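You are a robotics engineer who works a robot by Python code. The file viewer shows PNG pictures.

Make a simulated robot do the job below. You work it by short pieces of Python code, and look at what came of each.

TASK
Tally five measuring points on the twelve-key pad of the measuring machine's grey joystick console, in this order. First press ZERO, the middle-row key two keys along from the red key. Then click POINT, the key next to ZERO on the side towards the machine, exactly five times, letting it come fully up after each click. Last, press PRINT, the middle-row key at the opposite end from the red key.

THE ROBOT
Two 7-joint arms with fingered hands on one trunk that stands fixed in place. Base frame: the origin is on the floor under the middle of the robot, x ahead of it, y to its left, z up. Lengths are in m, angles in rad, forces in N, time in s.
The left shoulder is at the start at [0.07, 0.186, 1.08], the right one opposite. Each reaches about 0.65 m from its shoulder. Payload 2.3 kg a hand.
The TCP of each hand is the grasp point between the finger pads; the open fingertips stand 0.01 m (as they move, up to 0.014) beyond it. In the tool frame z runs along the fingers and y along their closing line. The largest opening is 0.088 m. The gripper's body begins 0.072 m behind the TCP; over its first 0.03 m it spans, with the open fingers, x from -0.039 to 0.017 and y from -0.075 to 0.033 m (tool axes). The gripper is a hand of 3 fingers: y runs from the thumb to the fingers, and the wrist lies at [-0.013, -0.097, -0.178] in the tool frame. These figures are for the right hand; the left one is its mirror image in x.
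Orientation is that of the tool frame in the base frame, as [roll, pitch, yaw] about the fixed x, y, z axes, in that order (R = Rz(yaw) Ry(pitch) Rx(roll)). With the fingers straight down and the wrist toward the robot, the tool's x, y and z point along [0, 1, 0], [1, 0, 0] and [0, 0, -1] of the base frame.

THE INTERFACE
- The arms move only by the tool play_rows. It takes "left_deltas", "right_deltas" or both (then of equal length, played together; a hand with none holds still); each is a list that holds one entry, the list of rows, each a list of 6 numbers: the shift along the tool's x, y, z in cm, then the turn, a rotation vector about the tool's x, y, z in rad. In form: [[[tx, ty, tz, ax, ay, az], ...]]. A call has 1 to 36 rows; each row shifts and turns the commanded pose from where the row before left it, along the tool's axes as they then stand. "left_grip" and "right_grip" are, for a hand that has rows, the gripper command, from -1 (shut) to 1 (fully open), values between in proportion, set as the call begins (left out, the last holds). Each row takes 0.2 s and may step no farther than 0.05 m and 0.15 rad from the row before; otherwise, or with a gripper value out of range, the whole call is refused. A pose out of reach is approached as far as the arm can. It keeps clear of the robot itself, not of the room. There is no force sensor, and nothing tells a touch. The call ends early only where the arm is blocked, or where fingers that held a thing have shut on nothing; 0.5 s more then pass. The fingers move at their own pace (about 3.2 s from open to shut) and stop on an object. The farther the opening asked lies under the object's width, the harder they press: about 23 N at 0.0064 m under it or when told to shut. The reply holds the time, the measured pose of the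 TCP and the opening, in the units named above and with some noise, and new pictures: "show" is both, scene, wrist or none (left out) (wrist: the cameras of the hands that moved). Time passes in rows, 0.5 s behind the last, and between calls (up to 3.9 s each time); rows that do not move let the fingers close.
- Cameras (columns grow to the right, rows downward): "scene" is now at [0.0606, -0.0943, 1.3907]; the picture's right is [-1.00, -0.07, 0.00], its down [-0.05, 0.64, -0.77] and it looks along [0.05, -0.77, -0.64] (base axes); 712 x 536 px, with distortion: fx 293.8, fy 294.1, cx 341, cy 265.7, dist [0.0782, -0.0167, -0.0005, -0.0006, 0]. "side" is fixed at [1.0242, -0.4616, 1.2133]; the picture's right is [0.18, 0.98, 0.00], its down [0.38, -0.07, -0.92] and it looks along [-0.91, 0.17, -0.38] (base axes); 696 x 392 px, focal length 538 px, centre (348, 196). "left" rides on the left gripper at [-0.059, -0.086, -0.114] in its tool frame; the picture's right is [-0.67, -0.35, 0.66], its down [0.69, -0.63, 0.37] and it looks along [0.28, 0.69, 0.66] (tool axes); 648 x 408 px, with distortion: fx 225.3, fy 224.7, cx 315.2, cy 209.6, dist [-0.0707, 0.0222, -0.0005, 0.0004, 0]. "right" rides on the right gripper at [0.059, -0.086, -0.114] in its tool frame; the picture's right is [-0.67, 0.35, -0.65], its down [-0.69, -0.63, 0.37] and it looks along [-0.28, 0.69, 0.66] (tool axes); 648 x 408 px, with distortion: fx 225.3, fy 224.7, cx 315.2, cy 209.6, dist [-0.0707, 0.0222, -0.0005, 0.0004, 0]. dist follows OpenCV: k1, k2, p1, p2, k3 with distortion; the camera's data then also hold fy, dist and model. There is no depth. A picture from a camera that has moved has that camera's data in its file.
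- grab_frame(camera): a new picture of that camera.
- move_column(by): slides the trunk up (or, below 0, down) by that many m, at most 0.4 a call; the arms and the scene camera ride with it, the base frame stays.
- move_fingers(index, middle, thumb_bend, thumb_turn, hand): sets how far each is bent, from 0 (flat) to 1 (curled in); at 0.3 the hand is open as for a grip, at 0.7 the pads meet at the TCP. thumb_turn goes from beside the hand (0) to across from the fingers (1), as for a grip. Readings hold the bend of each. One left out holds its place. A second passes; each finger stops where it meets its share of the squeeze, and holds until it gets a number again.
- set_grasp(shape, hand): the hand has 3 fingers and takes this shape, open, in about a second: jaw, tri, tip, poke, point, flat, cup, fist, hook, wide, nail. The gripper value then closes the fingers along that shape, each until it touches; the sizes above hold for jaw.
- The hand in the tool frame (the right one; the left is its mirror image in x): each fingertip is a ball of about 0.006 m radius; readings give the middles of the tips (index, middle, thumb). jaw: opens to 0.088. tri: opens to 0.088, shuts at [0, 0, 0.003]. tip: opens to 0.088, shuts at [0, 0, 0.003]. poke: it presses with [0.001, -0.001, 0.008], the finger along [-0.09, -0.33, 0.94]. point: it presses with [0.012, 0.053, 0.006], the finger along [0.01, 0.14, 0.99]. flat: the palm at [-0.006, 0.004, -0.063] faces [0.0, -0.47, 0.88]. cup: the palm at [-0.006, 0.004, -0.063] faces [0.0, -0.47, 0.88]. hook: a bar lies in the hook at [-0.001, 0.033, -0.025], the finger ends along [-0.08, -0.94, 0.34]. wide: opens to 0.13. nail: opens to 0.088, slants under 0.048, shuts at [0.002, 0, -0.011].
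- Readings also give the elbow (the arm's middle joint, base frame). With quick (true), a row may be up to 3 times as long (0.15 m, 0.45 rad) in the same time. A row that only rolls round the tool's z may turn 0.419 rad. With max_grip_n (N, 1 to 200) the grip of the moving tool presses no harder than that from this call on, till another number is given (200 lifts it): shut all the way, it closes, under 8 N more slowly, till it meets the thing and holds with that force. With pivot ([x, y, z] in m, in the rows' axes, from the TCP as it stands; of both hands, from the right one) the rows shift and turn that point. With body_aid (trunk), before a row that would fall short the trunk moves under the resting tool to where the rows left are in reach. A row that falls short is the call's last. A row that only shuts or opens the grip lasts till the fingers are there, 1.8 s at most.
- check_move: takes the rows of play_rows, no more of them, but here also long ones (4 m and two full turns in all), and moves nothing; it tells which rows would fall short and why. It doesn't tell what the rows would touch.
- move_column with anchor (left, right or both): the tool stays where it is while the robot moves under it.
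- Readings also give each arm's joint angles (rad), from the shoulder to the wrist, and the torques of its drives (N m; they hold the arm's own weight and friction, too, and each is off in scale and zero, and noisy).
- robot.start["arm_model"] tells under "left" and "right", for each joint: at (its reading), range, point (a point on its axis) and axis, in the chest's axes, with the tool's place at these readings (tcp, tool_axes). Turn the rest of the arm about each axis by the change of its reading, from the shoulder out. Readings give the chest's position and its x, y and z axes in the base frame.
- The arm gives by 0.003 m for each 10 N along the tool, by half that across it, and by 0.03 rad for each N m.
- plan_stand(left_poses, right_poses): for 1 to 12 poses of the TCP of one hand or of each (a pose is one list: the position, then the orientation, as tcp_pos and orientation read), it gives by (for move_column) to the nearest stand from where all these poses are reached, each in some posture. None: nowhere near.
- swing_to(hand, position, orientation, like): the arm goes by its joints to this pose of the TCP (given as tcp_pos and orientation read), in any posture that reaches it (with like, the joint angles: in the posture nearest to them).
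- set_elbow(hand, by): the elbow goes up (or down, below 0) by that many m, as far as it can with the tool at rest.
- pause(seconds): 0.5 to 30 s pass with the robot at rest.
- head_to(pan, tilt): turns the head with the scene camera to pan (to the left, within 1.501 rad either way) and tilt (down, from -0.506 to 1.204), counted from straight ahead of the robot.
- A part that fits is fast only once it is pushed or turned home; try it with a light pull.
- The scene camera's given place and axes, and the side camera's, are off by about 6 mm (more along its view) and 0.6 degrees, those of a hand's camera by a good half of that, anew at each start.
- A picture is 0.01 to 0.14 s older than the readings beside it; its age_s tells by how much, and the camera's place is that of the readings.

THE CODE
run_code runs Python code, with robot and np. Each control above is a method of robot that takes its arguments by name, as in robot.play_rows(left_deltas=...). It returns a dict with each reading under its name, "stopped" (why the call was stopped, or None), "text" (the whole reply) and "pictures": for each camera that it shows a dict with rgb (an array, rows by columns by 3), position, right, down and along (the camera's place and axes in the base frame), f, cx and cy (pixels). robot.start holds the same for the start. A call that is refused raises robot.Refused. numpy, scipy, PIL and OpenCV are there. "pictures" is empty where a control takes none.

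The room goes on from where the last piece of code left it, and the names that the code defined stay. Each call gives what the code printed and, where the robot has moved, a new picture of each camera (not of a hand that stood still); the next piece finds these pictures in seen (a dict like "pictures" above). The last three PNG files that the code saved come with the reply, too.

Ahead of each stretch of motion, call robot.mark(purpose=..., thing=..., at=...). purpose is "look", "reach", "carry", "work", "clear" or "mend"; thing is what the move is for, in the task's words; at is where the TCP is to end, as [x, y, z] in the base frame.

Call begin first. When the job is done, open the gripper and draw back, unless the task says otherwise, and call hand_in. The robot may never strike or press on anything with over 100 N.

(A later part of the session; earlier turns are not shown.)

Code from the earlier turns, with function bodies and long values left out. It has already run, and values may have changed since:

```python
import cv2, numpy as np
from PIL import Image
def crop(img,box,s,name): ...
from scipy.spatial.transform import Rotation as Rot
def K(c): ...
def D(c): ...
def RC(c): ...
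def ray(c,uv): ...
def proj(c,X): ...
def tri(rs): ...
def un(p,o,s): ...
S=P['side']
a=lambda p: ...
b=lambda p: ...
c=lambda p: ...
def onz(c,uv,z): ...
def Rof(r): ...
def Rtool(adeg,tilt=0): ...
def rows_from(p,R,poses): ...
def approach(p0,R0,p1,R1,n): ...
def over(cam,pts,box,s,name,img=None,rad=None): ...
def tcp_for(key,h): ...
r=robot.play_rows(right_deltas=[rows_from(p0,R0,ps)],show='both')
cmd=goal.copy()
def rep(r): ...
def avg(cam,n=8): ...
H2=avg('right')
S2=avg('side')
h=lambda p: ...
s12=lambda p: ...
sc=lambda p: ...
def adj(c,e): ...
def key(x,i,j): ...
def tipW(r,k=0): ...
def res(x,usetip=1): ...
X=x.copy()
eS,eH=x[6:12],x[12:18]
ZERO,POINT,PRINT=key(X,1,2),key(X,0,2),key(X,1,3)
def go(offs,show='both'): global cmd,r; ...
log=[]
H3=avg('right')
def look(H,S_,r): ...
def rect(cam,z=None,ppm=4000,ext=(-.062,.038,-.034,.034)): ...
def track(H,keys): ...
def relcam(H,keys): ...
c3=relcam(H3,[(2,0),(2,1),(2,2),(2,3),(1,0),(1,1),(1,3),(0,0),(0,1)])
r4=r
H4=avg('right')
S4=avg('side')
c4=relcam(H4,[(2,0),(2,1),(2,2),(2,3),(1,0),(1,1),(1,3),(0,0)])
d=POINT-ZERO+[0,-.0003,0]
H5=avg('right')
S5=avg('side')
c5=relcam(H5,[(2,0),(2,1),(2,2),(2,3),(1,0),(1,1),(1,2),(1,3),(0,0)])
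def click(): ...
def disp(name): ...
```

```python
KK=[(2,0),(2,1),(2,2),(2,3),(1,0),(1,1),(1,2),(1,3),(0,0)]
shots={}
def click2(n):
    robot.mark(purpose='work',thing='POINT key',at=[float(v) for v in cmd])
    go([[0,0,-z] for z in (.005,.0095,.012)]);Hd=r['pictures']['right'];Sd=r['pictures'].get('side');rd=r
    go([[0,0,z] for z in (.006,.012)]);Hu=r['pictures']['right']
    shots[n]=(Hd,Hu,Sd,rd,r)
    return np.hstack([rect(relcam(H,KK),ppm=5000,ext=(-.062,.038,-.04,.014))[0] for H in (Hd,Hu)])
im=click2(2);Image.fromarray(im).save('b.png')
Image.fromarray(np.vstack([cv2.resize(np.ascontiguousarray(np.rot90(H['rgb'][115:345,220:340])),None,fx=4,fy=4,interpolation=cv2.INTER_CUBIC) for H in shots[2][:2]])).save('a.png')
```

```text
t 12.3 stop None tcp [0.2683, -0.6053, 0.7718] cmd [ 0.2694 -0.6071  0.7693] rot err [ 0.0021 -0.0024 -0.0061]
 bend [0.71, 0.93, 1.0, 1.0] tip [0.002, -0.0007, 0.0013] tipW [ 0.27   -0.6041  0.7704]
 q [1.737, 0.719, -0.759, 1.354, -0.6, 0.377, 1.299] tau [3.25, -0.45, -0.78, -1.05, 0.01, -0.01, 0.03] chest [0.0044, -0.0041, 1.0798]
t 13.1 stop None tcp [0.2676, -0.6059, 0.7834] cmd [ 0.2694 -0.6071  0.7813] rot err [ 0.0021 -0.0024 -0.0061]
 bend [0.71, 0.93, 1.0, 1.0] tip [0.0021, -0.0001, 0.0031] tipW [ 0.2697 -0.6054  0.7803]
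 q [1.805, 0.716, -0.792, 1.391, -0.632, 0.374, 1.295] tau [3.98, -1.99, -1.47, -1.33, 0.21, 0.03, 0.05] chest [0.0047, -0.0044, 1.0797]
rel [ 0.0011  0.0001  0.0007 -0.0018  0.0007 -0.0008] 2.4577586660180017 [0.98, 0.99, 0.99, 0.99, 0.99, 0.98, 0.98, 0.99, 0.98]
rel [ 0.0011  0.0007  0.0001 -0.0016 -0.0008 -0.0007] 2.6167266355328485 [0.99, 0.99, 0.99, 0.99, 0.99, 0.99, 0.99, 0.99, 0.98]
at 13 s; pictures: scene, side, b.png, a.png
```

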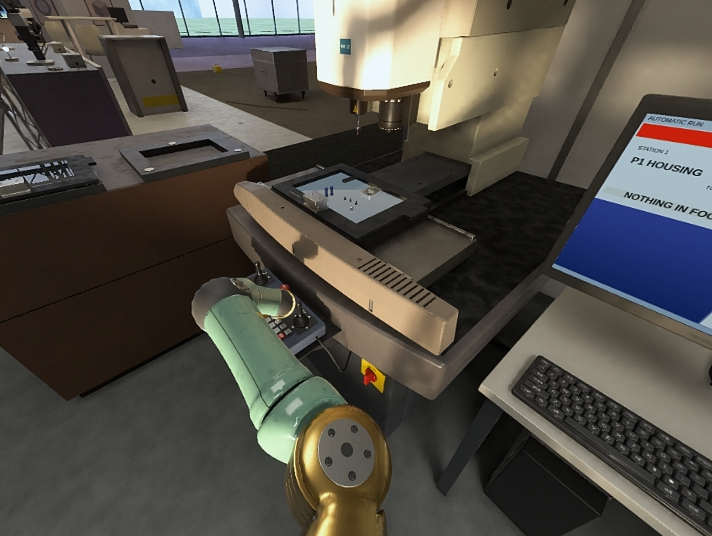

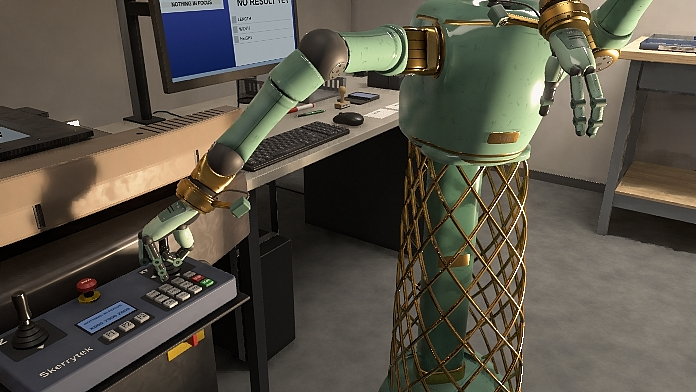

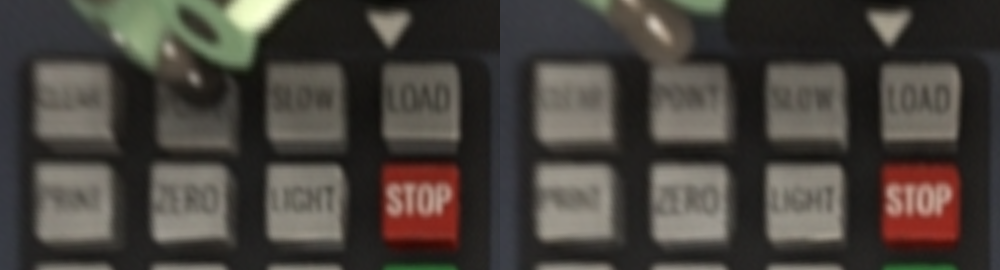

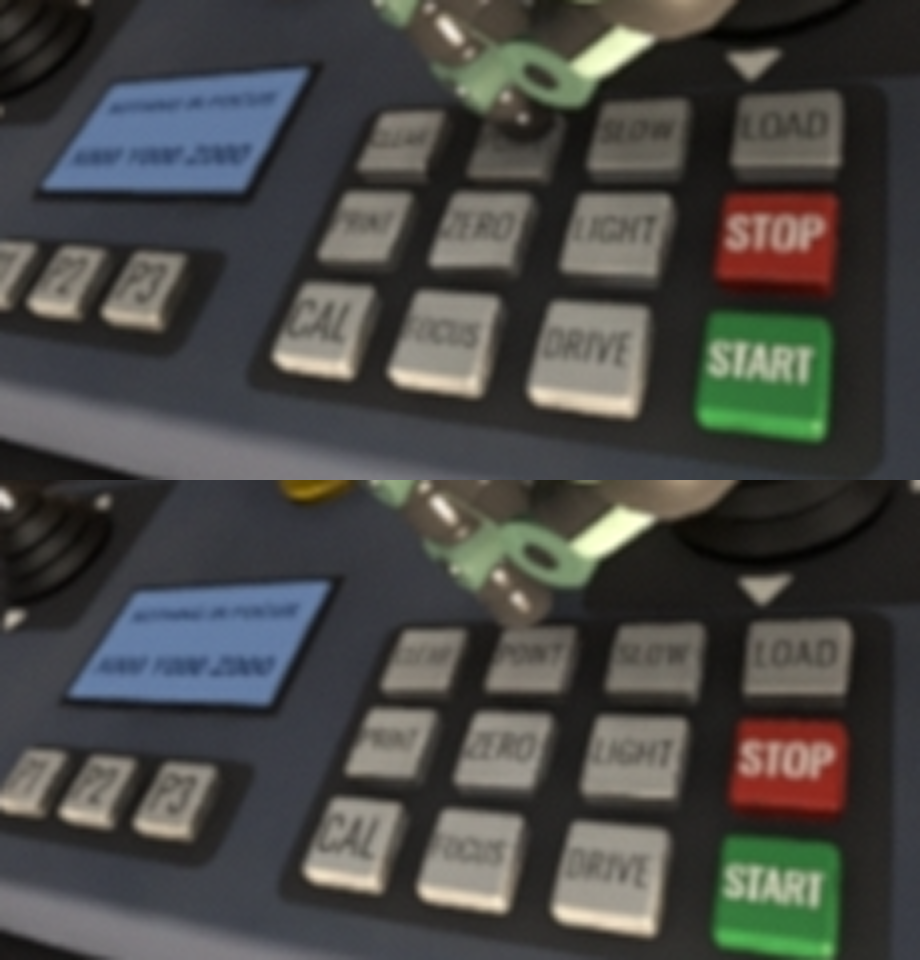

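```python
import io,contextlib
def keyview(H,ij):
    with contextlib.redirect_stdout(io.StringIO()): cam=relcam(H,[k for k in KK if k!=ij])
    u0=X[4]*(ij[1]-2);v0=X[5]*(ij[0]-1)
    im=rect(cam,ppm=10000,ext=(u0-.014,u0+.01399,v0-.012,v0+.01599))[0][:280,:280].astype(float)
    im=np.clip(im/np.percentile(im[130:230,70:200],97)*230,0,255).astype(np.uint8)
    for k in range(0,280,20): im[k,:12]=(255,255,0);im[k,-12:]=(255,255,0)
    return im
top=np.hstack([keyview(H5,(1,2)),keyview(H4,(1,2)),keyview(shots[2][0],(0,2)),keyview(shots[2][1],(0,2))])
Image.fromarray(top).save('a.png')
def sv(S_,k):
    uv=proj(adj(S,eS),k)[0];M=np.array([[12,0,280-12*uv[0]],[0,12,200-12*uv[1]]])
    return np.clip(255*(cv2.warpAffine(S_['rgb'],M,(560,340),flags=cv2.INTER_CUBIC)/255)**.7,0,255).astype(np.uint8)
if shots[2][2] is not None:
    Image.fromarray(np.vstack([np.hstack([sv(S2,ZERO),sv(S4,ZERO)]),np.hstack([sv(S2,POINT),sv(shots[2][2],POINT)])])).save('b.png')
```

```text
at 13 s; pictures: a.png
```

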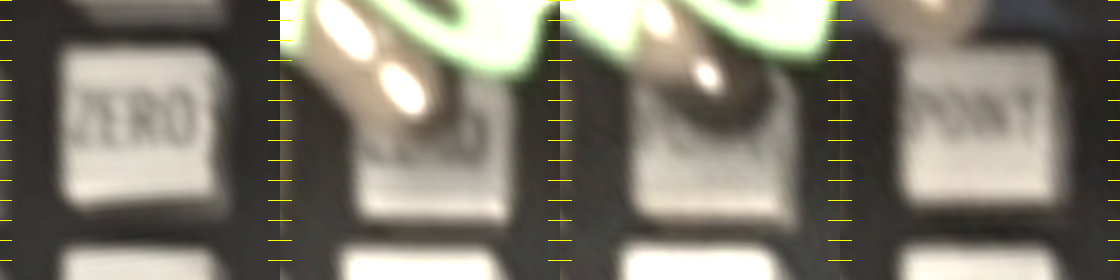

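```python
uV=np.array([np.cos(X[3]),np.sin(X[3]),0]);vV=np.array([-uV[1],uV[0],0])
def qcam(H,ij):
    with contextlib.redirect_stdout(io.StringIO()): return relcam(H,[k for k in KK if k!=ij])
def ktex(cam,ij,d):
    g=np.arange(-120,120)/1e4
    G=key(X,*ij)-[0,0,d]-g[None,:,None]*uV+g[:,None,None]*vV
    uv=proj(cam,G.reshape(-1,3)).reshape(240,240,2).astype(np.float32)
    return cv2.remap(cam['rgb'].astype(np.float32).mean(2),uv[...,0],uv[...,1],cv2.INTER_CUBIC)
def hp(t):
    l=np.log(np.maximum(t,5));return cv2.GaussianBlur(l,(0,0),2)-cv2.GaussianBlur(l,(0,0),10)
def depth(H,ij,Href=H5):
    cam=qcam(H,ij);t0=hp(ktex(qcam(Href,ij),ij,0));out=[];ds=np.arange(-.0006,.0042,.0001)
    ts=[hp(ktex(cam,ij,d)) for d in ds]
    for sl in [(slice(128,160),slice(60,175)),(slice(125,175),slice(20,65))]:
        s=[np.corrcoef(t0[sl].ravel(),t[sl].ravel())[0,1] for t in ts];k=int(np.argmax(s));out.append((round(ds[k]*1000,1),round(s[k],2)))
    return [(float(a_),float(b_)) for a_,b_ in out]
print('ZERO',depth(H4,(1,2)),depth(r4['pictures']['right'],(1,2)));print('POINT2',depth(shots[2][0],(0,2)),'up',depth(shots[2][1],(0,2)), shots[2][0]['age_s'])
def nz(t): return np.clip(128+hp(t)*900,0,255).astype(np.uint8)
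Image.fromarray(np.vstack([np.hstack([nz(ktex(qcam(H5,ij),ij,0))]+[nz(ktex(qcam(H,ij),ij,d)) for d in (.0015,.002,.0025,.003)]) for H,ij in [(H4,(1,2)),(shots[2][0],(0,2))]])).save('a.png')
for H,k,ij in [(H4,ZERO,(1,2)),(shots[2][0],POINT,(0,2)),(H5,POINT,(0,2)),(shots[2][1],POINT,(0,2))]:
    cam=qcam(H,ij);print((k-cam['position'])@RC(cam)@RC(qcam(H5,ij)).T)
```

```text
ZERO [(2.1, 0.8), (2.0, 0.97)] [(2.2, 0.8), (1.9, 0.97)]
POINT2 [(1.2, 0.59), (1.8, 0.98)] up [(-0.1, 0.88), (-0.2, 0.99)] 0.079
[-0.025  -0.1186 -0.1097]
[-0.0229 -0.118  -0.1097]
[-0.0247 -0.118  -0.1193]
[-0.0228 -0.1177 -0.1206]
at 13 s; pictures: a.png
```

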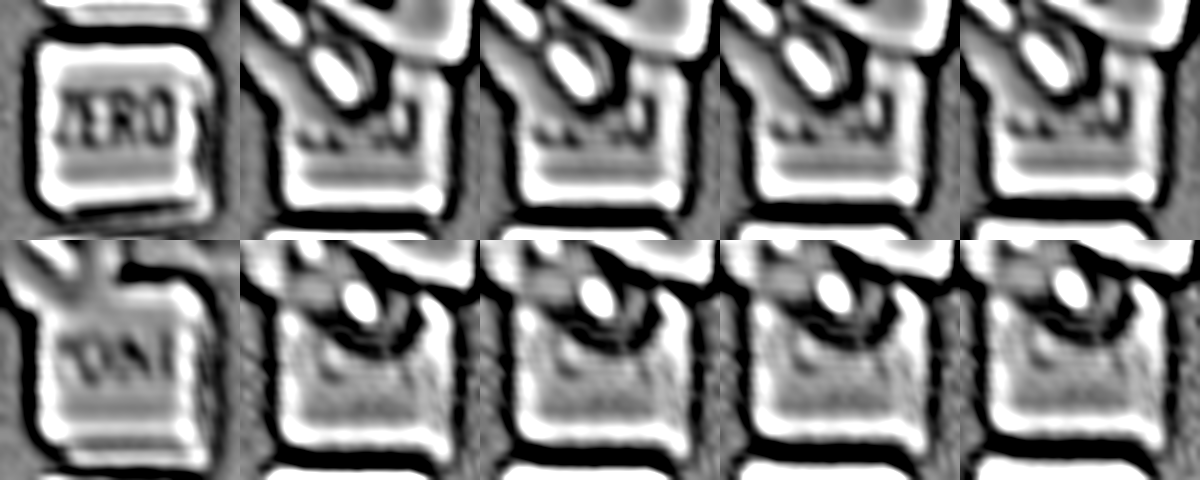

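```python
am=robot.start['arm_model']['right']
def fk(q):
    pts=np.array(am['point']+[am['tcp']]);ax=np.array(am['axis'])
    for i in range(7):
        Rm=Rot.from_rotvec(ax[i]*(q[i]-am['at'][i])).as_matrix()
        pts[i+1:]=(pts[i+1:]-pts[i])@Rm.T+pts[i];ax[i+1:]=ax[i+1:]@Rm.T
    return pts[-1],np.array([np.cross(ax[i],pts[-1]-pts[i]) for i in range(7)])
for cm,rr in log:
    p,J=fk(rr['right_joint angles']);print(rr['time_s'],cm,p+[0.004,-.004,1.08],rr['right_joint torques'])
print(J.T)
g=lambda im:np.clip(255*(im/200)**.7,0,255).astype(np.uint8)
def cr(H): return cv2.resize(np.ascontiguousarray(np.rot90(g(H['rgb'])[212:268,288:336])),None,fx=10,fy=10,interpolation=cv2.INTER_CUBIC)
H6=avg('right')
Image.fromarray(np.vstack([np.hstack([cr(H4),cr(shots[2][0])]),np.hstack([cr(H3),cr(H6)])])).save('a.png')
for Hr in (H2,H5,H6): print(depth(H4,(1,2),Hr),depth(shots[2][0],(0,2),Hr))
```

```text
6.9 [ 0.2835 -0.5937  0.7793] [ 0.2816 -0.5913  0.7854] [4.15, -0.74, -1.71, -1.16, 0.2, 0.17, 0.03]
8.0 [ 0.2835 -0.5927  0.7693] [ 0.2815 -0.5903  0.7756] [3.28, -0.1, -0.97, -0.96, -0.02, -0.07, 0.04]
9.4 [ 0.2694 -0.6071  0.7813] [ 0.2676 -0.6036  0.7862] [3.7, -1.75, -1.75, -1.0, 0.26, 0.18, 0.04]
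11.3 [ 0.2694 -0.6071  0.7813] [ 0.2665 -0.604   0.7869] [3.93, -1.9, -1.65, -1.01, 0.29, 0.18, 0.03]
12.3 [ 0.2694 -0.6071  0.7693] [ 0.2668 -0.6046  0.7758] [3.25, -0.45, -0.78, -1.05, 0.01, -0.01, 0.03]
13.1 [ 0.2694 -0.6071  0.7813] [ 0.2663 -0.6042  0.7872] [3.98, -1.99, -1.47, -1.33, 0.21, 0.03, 0.05]
[[ 0.2948 -0.4053  0.2674 -0.3164  0.0285  0.1944  0.031 ]
 [ 0.0007 -0.1213  0.2502  0.1744 -0.062   0.0258  0.0006]
 [ 0.1956 -0.0976 -0.1783 -0.1755  0.048   0.041   0.0088]]
[(2.0, 0.82), (2.0, 0.95)] [(0.6, 0.59), (1.9, 0.98)]
[(2.1, 0.8), (2.0, 0.97)] [(1.2, 0.59), (1.8, 0.98)]
[(1.8, 0.77), (2.0, 0.97)] [(1.1, 0.61), (1.9, 0.98)]
at 13 s; pictures: a.png
```

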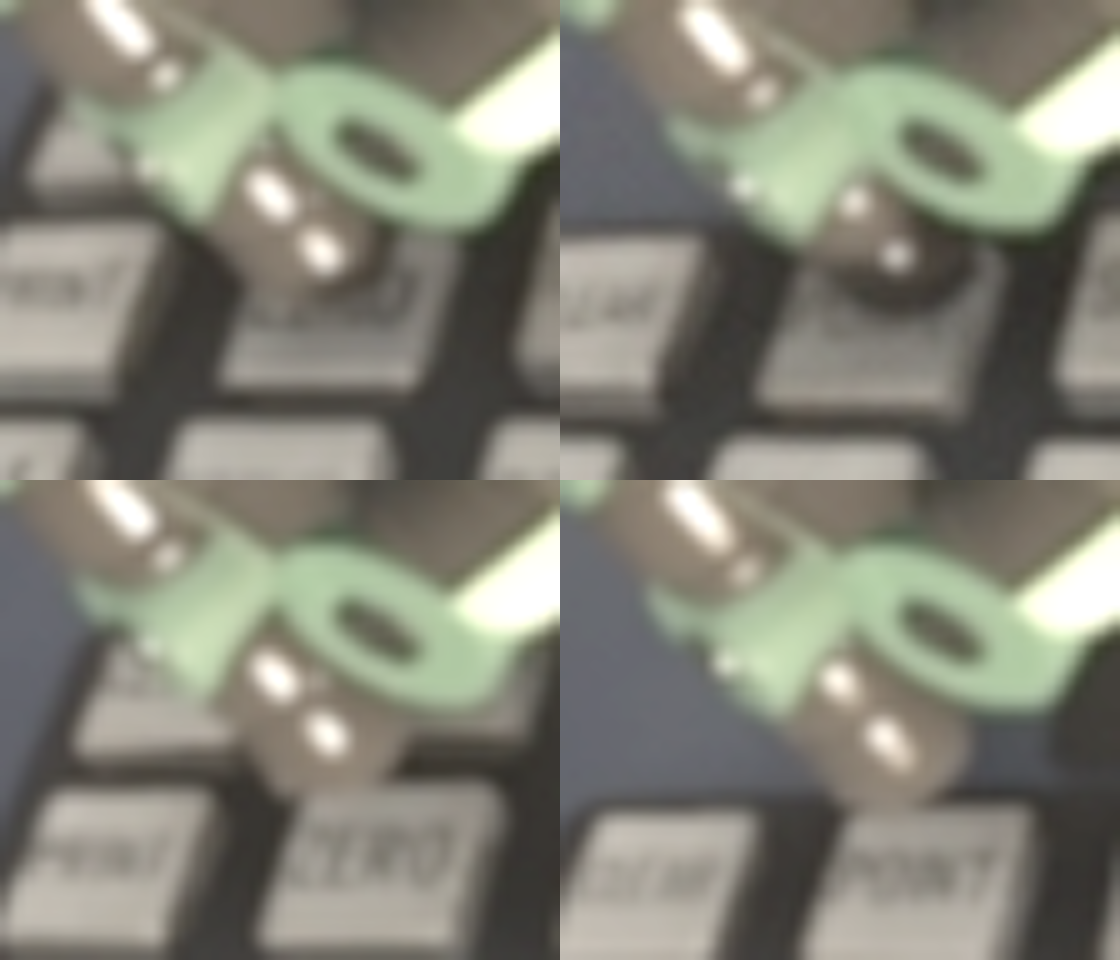

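```python
def mhp(t,m,s=12):
    l=np.log(np.maximum(t,5));m=m.astype(np.float32)
    return (l-cv2.GaussianBlur(l*m,(0,0),s)/np.maximum(cv2.GaussianBlur(m,(0,0),s),1e-3))
tP=ktex(qcam(shots[2][0],(0,2)),(0,2),0);tZ=ktex(qcam(H4,(1,2)),(1,2),0)
rP=np.mean([ktex(qcam(H,(0,2)),(0,2),0) for H in (H2,H6,shots[2][1])],0);rZ=np.mean([ktex(qcam(H,(1,2)),(1,2),0) for H in (H2,H5,H6)],0)
def st(t):
    lo,hi=np.percentile(t[60:200,40:210],[3,97]);o=cv2.resize(np.clip((t-lo)/(min(hi,1.15*np.median(t[165:190,70:180]))-lo)*255,0,255).astype(np.uint8),None,fx=2.2,fy=2.2)
    o=np.dstack([o]*3)
    for k in range(0,240,20):
        for j in range(0,240,20): cv2.circle(o,(int(k*2.2),int(j*2.2)),1,(255,0,0),-1)
    return o
Image.fromarray(np.vstack([np.hstack([st(rZ),st(rP)]),np.hstack([st(tZ),st(tP)])])).save('a.png')
yy,xx=np.mgrid[:240,:240]
for nm,t,rf,m in [('Z',tZ,rZ,(((xx-112)/58)**2+((yy-85)/60)**2>1)&(yy>110)&(yy<180)&(xx>70)&(xx<196)),('P',tP,rP,(((xx-140)/66)**2+((yy-85)/56)**2>1)&(yy>112)&(yy<180)&(xx>66)&(xx<194))]:
    A=mhp(t,m)[m];best=[]
    for du in range(-4,26):
        for dv in range(-4,36):
            B=mhp(np.roll(rf,(dv,du),(0,1)),m)[m];best.append((np.corrcoef(A,B)[0,1],du,dv))
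    print(nm,sorted(best)[-3:])
cam=qcam(shots[2][0],(0,2));w=cam['position']-POINT;print('shift per mm',-w@uV/w[2],w@vV/w[2])
```

```text
Z [(np.float64(0.8717412829548008), 12, 16), (np.float64(0.8723275787280763), 11, 17), (np.float64(0.8747349539186424), 11, 16)]
P [(np.float64(0.8765294858997871), 8, 13), (np.float64(0.8798886872716447), 8, 11), (np.float64(0.8802409686416331), 8, 12)]
shift per mm 0.6183722318226897 0.9105890153279091
at 13 s; pictures: a.png
```

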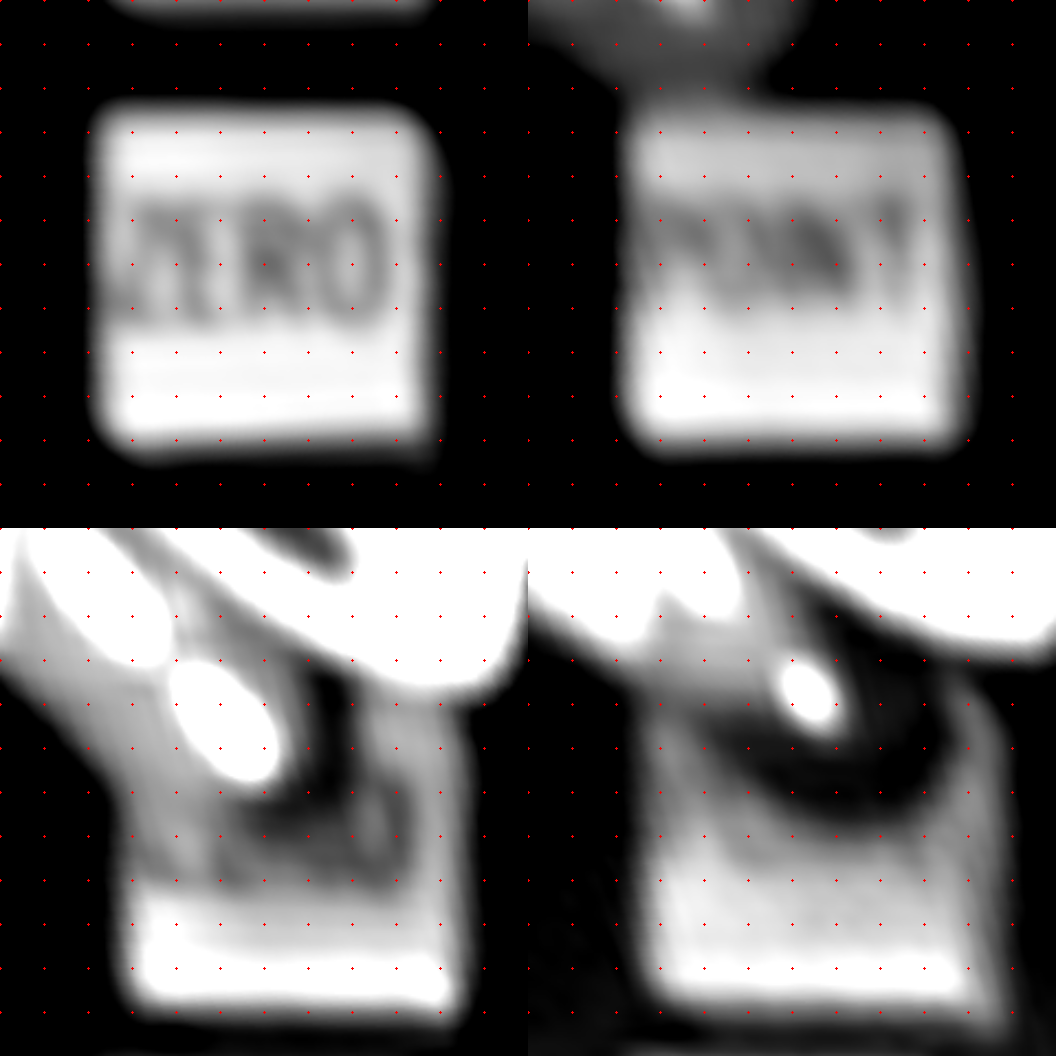

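```python
def bar():
    C=robot.grab_frame(camera='scene')['pictures']['scene'];return C['rgb'][132:138,660:690].mean((0,1)).round(),C
print(bar()[0])
for i in range(10):
    rp=robot.pause(seconds=0.5);bcol,C=bar();print(rp['time_s'],bcol,rp['right_fingertips'][0],rp['right_tcp_pos'])
    if bcol[1]>120: break
disp('a.png')
```

```text
[200.  32.  11.]
13.6 [200.  32.  11.] [0.0021, -0.0001, 0.0031] [0.2679, -0.606, 0.7834]
14.1 [200.  32.  11.] [0.0021, -0.0001, 0.0031] [0.2679, -0.606, 0.7834]
14.6 [200.  32.  11.] [0.0021, -0.0001, 0.0031] [0.2678, -0.606, 0.7834]
15.1 [200.  32.  11.] [0.0021, -0.0001, 0.0031] [0.2678, -0.606, 0.7834]
15.6 [199.  32.  11.] [0.0021, -0.0001, 0.0031] [0.2679, -0.606, 0.7834]
16.1 [200.  32.  11.] [0.0021, -0.0001, 0.0031] [0.2678, -0.606, 0.7834]
16.6 [200.  32.  11.] [0.0021, -0.0001, 0.0031] [0.2678, -0.606, 0.7834]
17.1 [199.  32.  11.] [0.0021, -0.0001, 0.0031] [0.2679, -0.606, 0.7834]
17.6 [200.  32.  11.] [0.0021, -0.0001, 0.0031] [0.2678, -0.606, 0.7834]
18.2 [200.  32.  11.] [0.0021, -0.0001, 0.0031] [0.2678, -0.606, 0.7834]
at 18 s; pictures: scene, side, a.png
```

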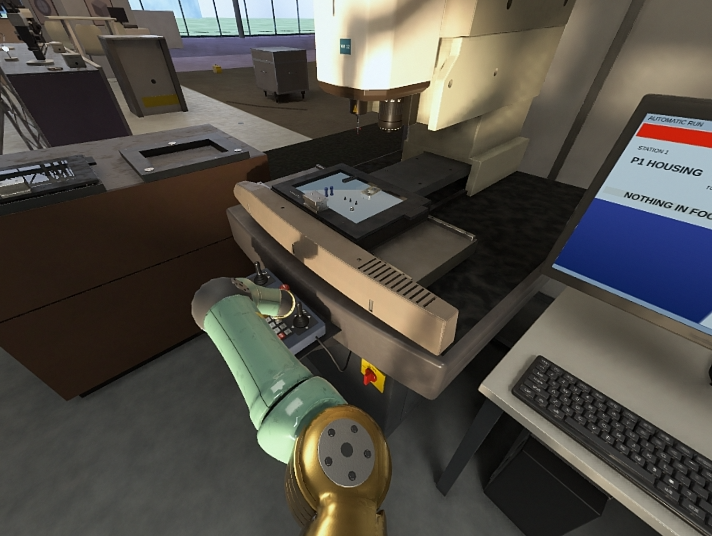

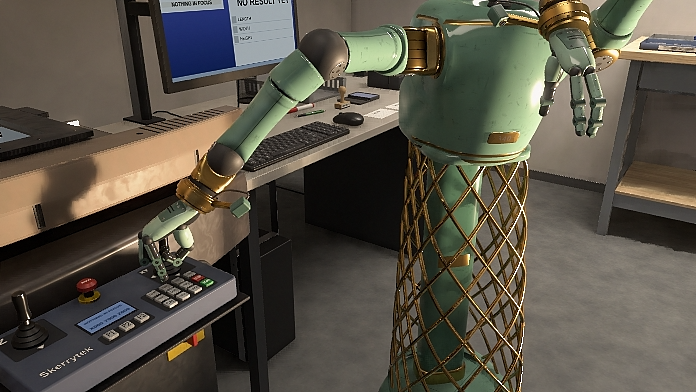

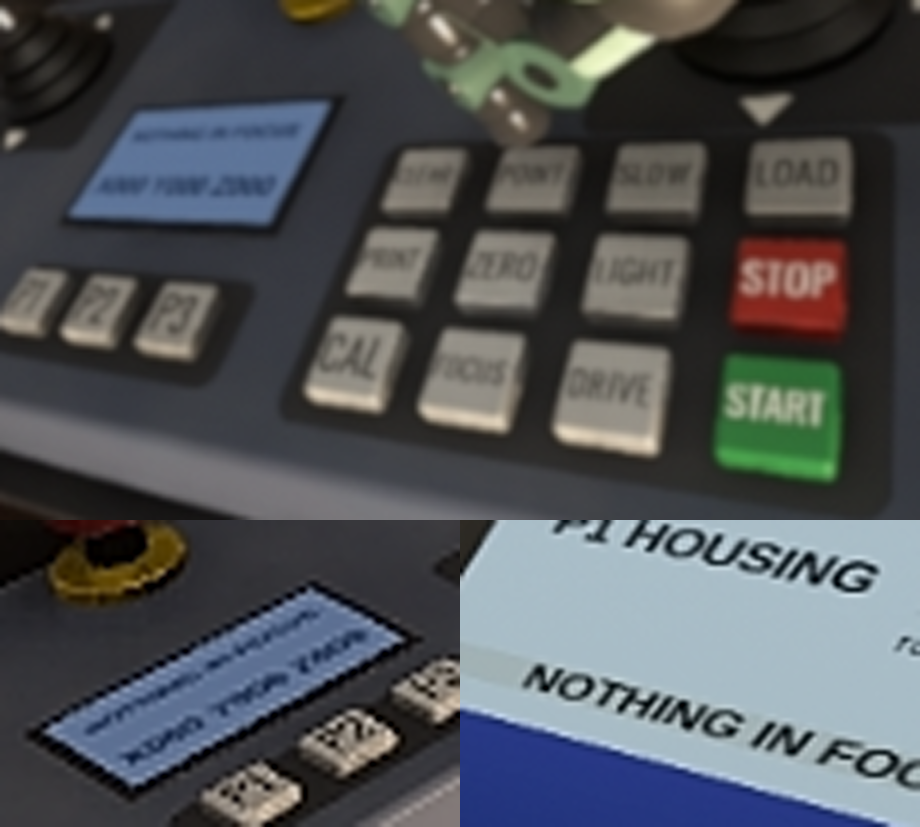

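```python
cmdP=cmd.copy();back=-Rtool(-72)[:,1]
robot.mark(purpose='work',thing='POINT key',at=[float(v) for v in cmd+[0,0,-.0145]])
go([[0,0,-z] for z in (.005,.0095,.012)]);H7=avg('right');S7=avg('side')
go([back*.001+[0,0,-.0025]]);H8=avg('right');S8=avg('side')
mP=(((xx-140)/66)**2+((yy-85)/56)**2>1)&(yy>112)&(yy<180)&(xx>66)&(xx<194)
def shiftP(H):
    t=ktex(qcam(H,(0,2)),(0,2),0);A=mhp(t,mP)[mP]
    s=[(round(float(np.corrcoef(A,mhp(np.roll(rP,(dv,du),(0,1)),mP)[mP])[0,1]),3),du,dv) for du in range(-2,24) for dv in range(-2,32)]
    return max(s),depth(H,(0,2),H6)
Hs=[shots[2][0],H7,H8]
for H in Hs: print(shiftP(H))
Image.fromarray(np.vstack([np.hstack([st(rP),st(tP)]),np.hstack([st(ktex(qcam(H,(0,2)),(0,2),0)) for H in (H7,H8)])])).save('a.png')
Image.fromarray(np.vstack([np.hstack([sv(S2,POINT),sv(S4,ZERO)]),np.hstack([sv(S7,POINT),sv(S8,POINT)])])).save('b.png')
Image.fromarray(np.vstack([np.hstack([cr(H4),cr(shots[2][0])]),np.hstack([cr(H7),cr(H8)])])).save('c.png')
```

```text
t 19.2 stop None tcp [0.2685, -0.6045, 0.7701] cmd [ 0.2694 -0.6071  0.7693] rot err [ 0.0001 -0.0004 -0.0059]
 bend [0.71, 0.93, 1.0, 1.0] tip [0.0021, -0.0001, 0.0031] tipW [ 0.2706 -0.6041  0.767 ]
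 q [1.74, 0.719, -0.756, 1.353, -0.595, 0.372, 1.293] tau [3.01, -0.55, -1.05, -0.34, -0.07, -0.22, -0.06] chest [0.0043, -0.0037, 1.0798]
t 19.6 stop None tcp [0.2684, -0.604, 0.7701] cmd [ 0.269  -0.6062  0.7668] rot err [-0.0029 -0.0016 -0.004 ]
 bend [0.71, 0.93, 1.0, 1.0] tip [0.0021, 0.0006, 0.0027] tipW [ 0.2707 -0.6042  0.7675]
 q [1.731, 0.721, -0.749, 1.344, -0.593, 0.368, 1.293] tau [1.88, -0.19, 0.3, 0.35, -0.44, -0.27, -0.02] chest [0.003, -0.0016, 1.0817]
((0.88, 8, 12), [(1.1, 0.61), (1.9, 0.98)])
((0.823, 9, 10), [(1.5, 0.6), (2.2, 0.99)])
((0.838, 8, 8), [(1.1, 0.64), (2.3, 0.98)])
at 20 s; pictures: scene, right, side, a.png, b.png, c.png
```

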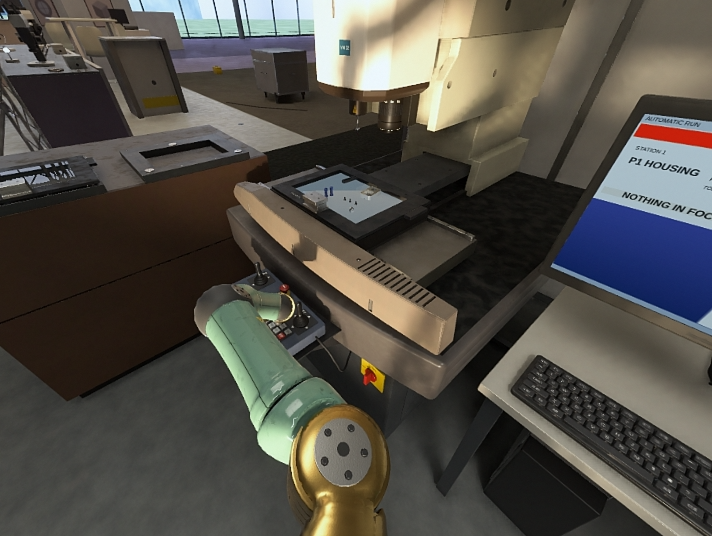

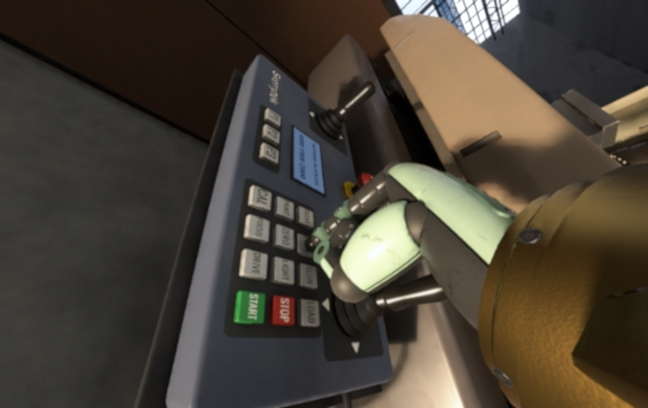

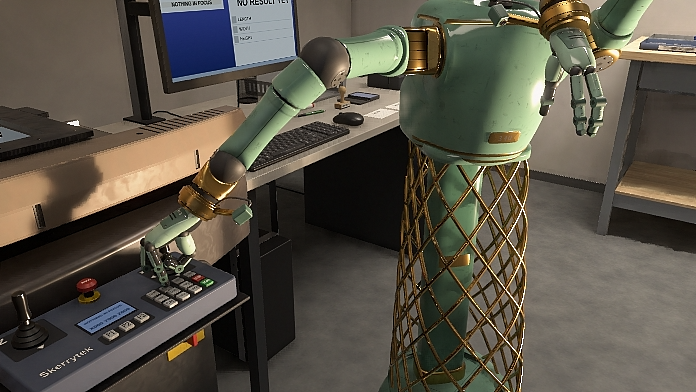

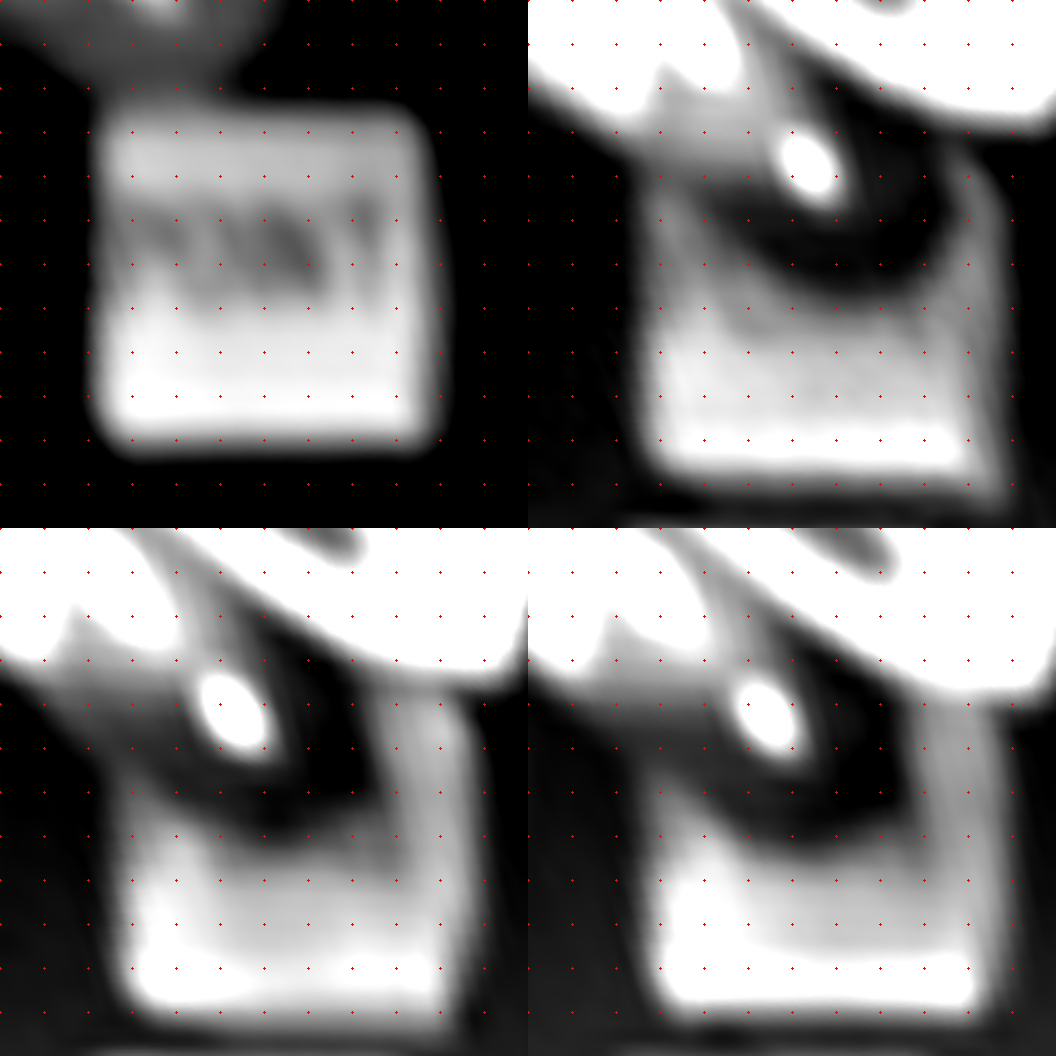

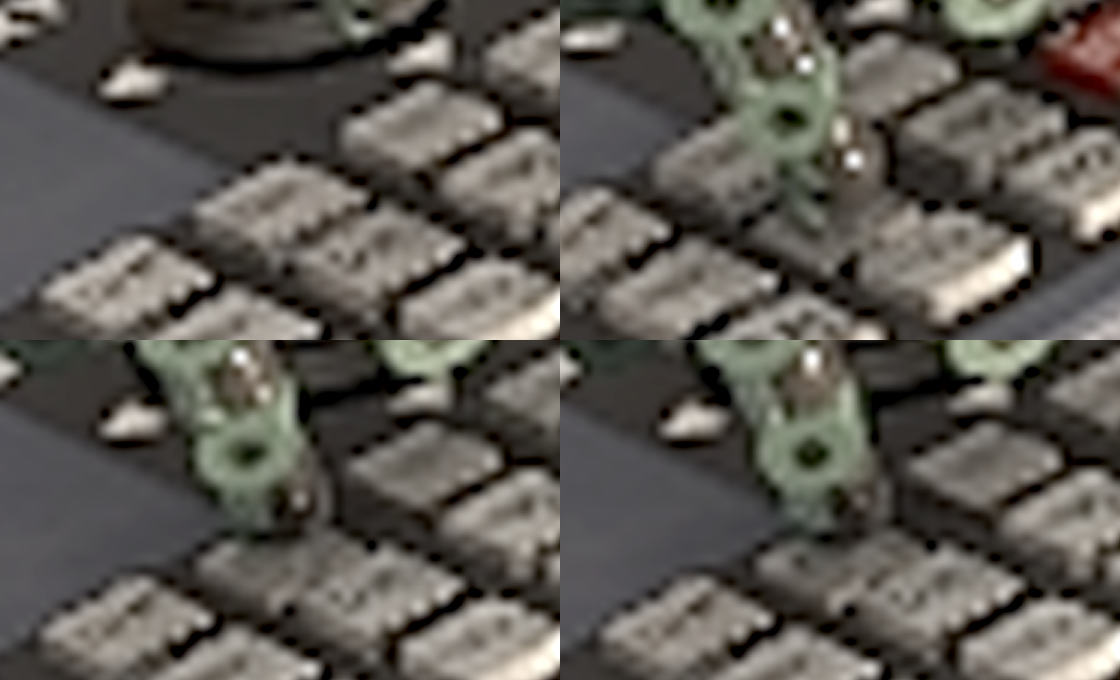

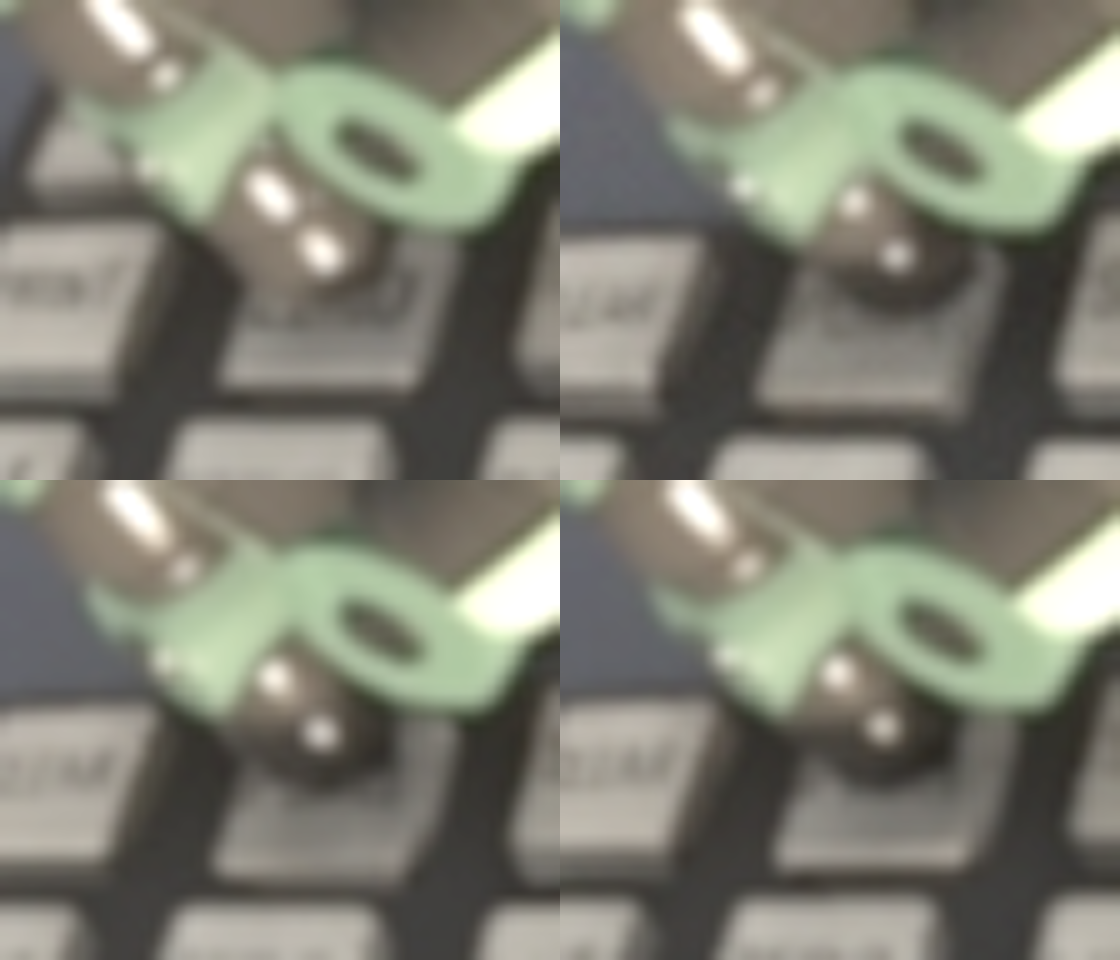

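```python
robot.mark(purpose='work',thing='POINT key',at=[float(v) for v in cmd+[0,0,.0005]])
ims=[]
def snap(n):
    H=r['pictures']['right'];ims.append(H);print(n,depth(H,(0,2),H6))
go([[0,0,.007],[0,0,.0135]]);snap('up3')
go([[0,0,-z] for z in (.005,.010,.013)]);snap('down4')
go([[0,0,.007],[0,0,.013]]);snap('up4')
go([[0,0,-z] for z in (.005,.010,.013)]);snap('down5')
Image.fromarray(np.vstack([np.hstack([cr(H) for H in ims[:2]]),np.hstack([cr(H) for H in ims[2:]])])).save('a.png')
```

```text
t 20.5 stop None tcp [0.2679, -0.6032, 0.7813] cmd [ 0.269  -0.6062  0.7803] rot err [ 0.0011 -0.0025 -0.0051]
 bend [0.71, 0.93, 1.0, 1.0] tip [0.0022, 0.0004, 0.003] tipW [ 0.2702 -0.6032  0.7784]
 q [1.775, 0.691, -0.806, 1.396, -0.637, 0.391, 1.344] tau [4.21, -1.32, -1.64, -1.26, 0.18, 0.11, 0.01] chest [0.0043, -0.0036, 1.0806]
up3 [(0.1, 0.92), (0.2, 0.99)]
t 21.5 stop None tcp [0.2675, -0.6035, 0.7714] cmd [ 0.269  -0.6062  0.7673] rot err [-0.0039 -0.0007 -0.0029]
 bend [0.71, 0.93, 1.0, 1.0] tip [0.0019, 0.0011, 0.0034] tipW [ 0.2698 -0.6043  0.7681]
 q [1.709, 0.707, -0.763, 1.34, -0.611, 0.38, 1.342] tau [2.22, -0.05, 1.14, 0.66, -0.67, -0.29, -0.04] chest [0.0019, -0.001, 1.0802]
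down4 [(1.2, 0.71), (2.2, 0.98)]
t 22.5 stop None tcp [0.2689, -0.6057, 0.7802] cmd [ 0.269  -0.6062  0.7803] rot err [ 0.0021 -0.0024 -0.0061]
 bend [0.71, 0.93, 1.0, 1.0] tip [0.0027, 0.0003, 0.0026] tipW [ 0.2716 -0.6054  0.7776]
 q [1.775, 0.702, -0.798, 1.386, -0.639, 0.384, 1.337] tau [3.56, -0.71, -1.39, -1.46, 0.11, 0.04, 0.07] chest [0.0038, -0.0047, 1.0805]
up4 [(0.0, 0.93), (0.0, 0.99)]
t 23.6 stop None tcp [0.2685, -0.6056, 0.7719] cmd [ 0.269  -0.6062  0.7673] rot err [-0.0009 -0.0037 -0.0032]
 bend [0.71, 0.93, 1.0, 1.0] tip [0.0013, 0.0006, 0.003] tipW [ 0.27   -0.6061  0.769 ]
 q [1.717, 0.709, -0.761, 1.342, -0.611, 0.375, 1.335] tau [2.79, -0.43, 0.87, 0.03, -0.51, -0.1, -0.01] chest [0.0029, -0.0013, 1.0809]
down5 [(1.8, 0.66), (2.2, 0.97)]
at 24 s; pictures: scene, side, a.png
```

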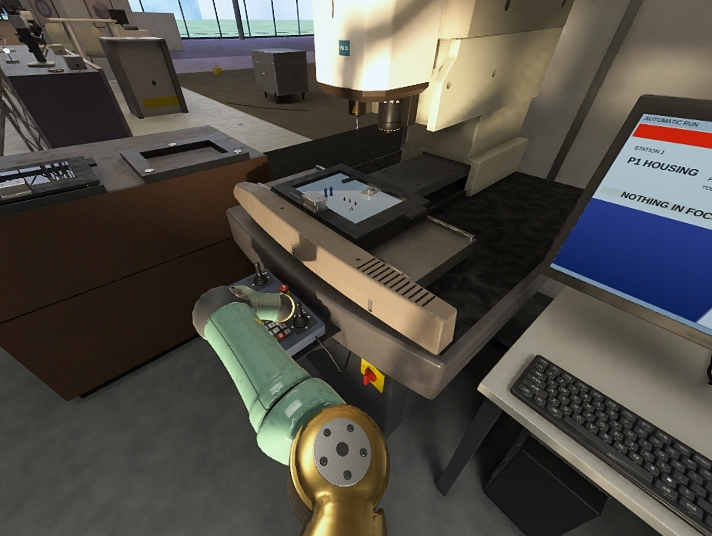

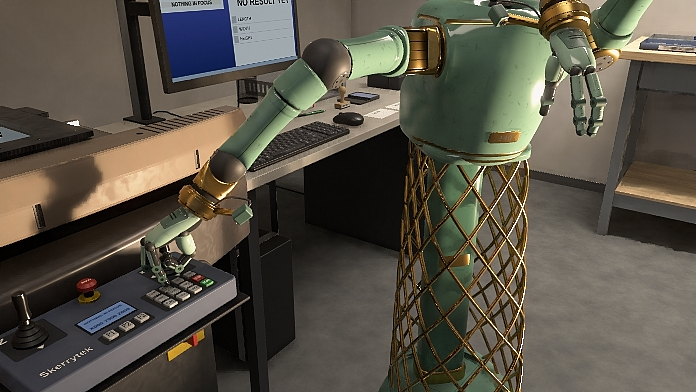

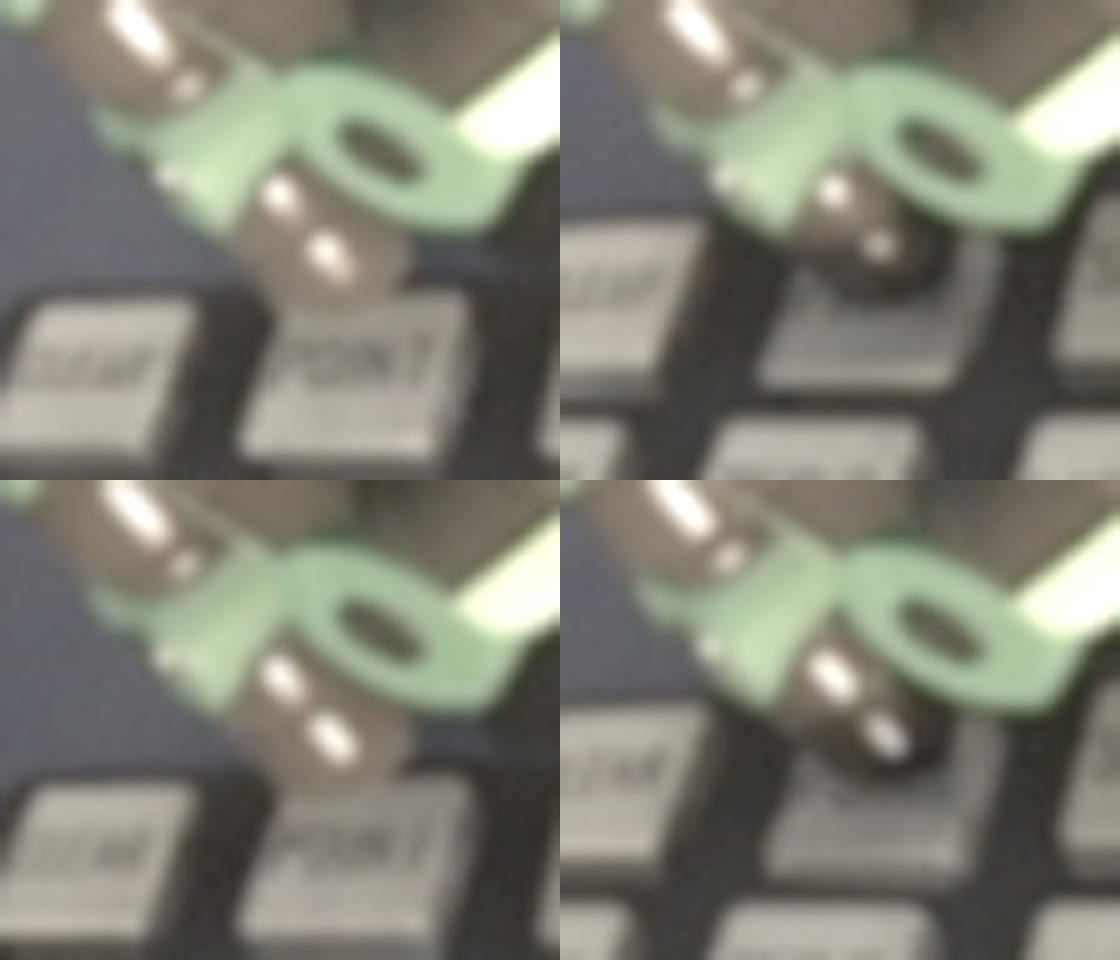

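```python
d=PRINT-POINT+[0,-.001,0]
robot.mark(purpose='reach',thing='PRINT key',at=[float(v) for v in cmd+d+[0,0,.013]])
go([[0,0,.007],d*.04+[0,0,.015],d*.35+[0,0,.019],d*.8+[0,0,.018],d+[0,0,.013]])
H9=avg('right');S9=avg('side');look(H9,S9,r);print(tipW(r)-PRINT)
```

```text
t 25.1 stop None tcp [0.2994, -0.6067, 0.7798] cmd [ 0.2994 -0.6093  0.7803] rot err [ 0.0021 -0.0047 -0.0033]
 bend [0.71, 0.93, 1.0, 1.0] tip [0.0018, 0.0007, 0.0016] tipW [ 0.3014 -0.607   0.7783]
 q [1.78, 0.709, -0.71, 1.264, -0.688, 0.234, 1.356] tau [4.8, -1.72, -1.64, -1.26, 0.23, 0.18, 0.0] chest [0.0053, -0.0037, 1.0808]
[-0.0003  0.0022  0.0121]
at 25 s; pictures: scene, right, side, a.png, b.png
```

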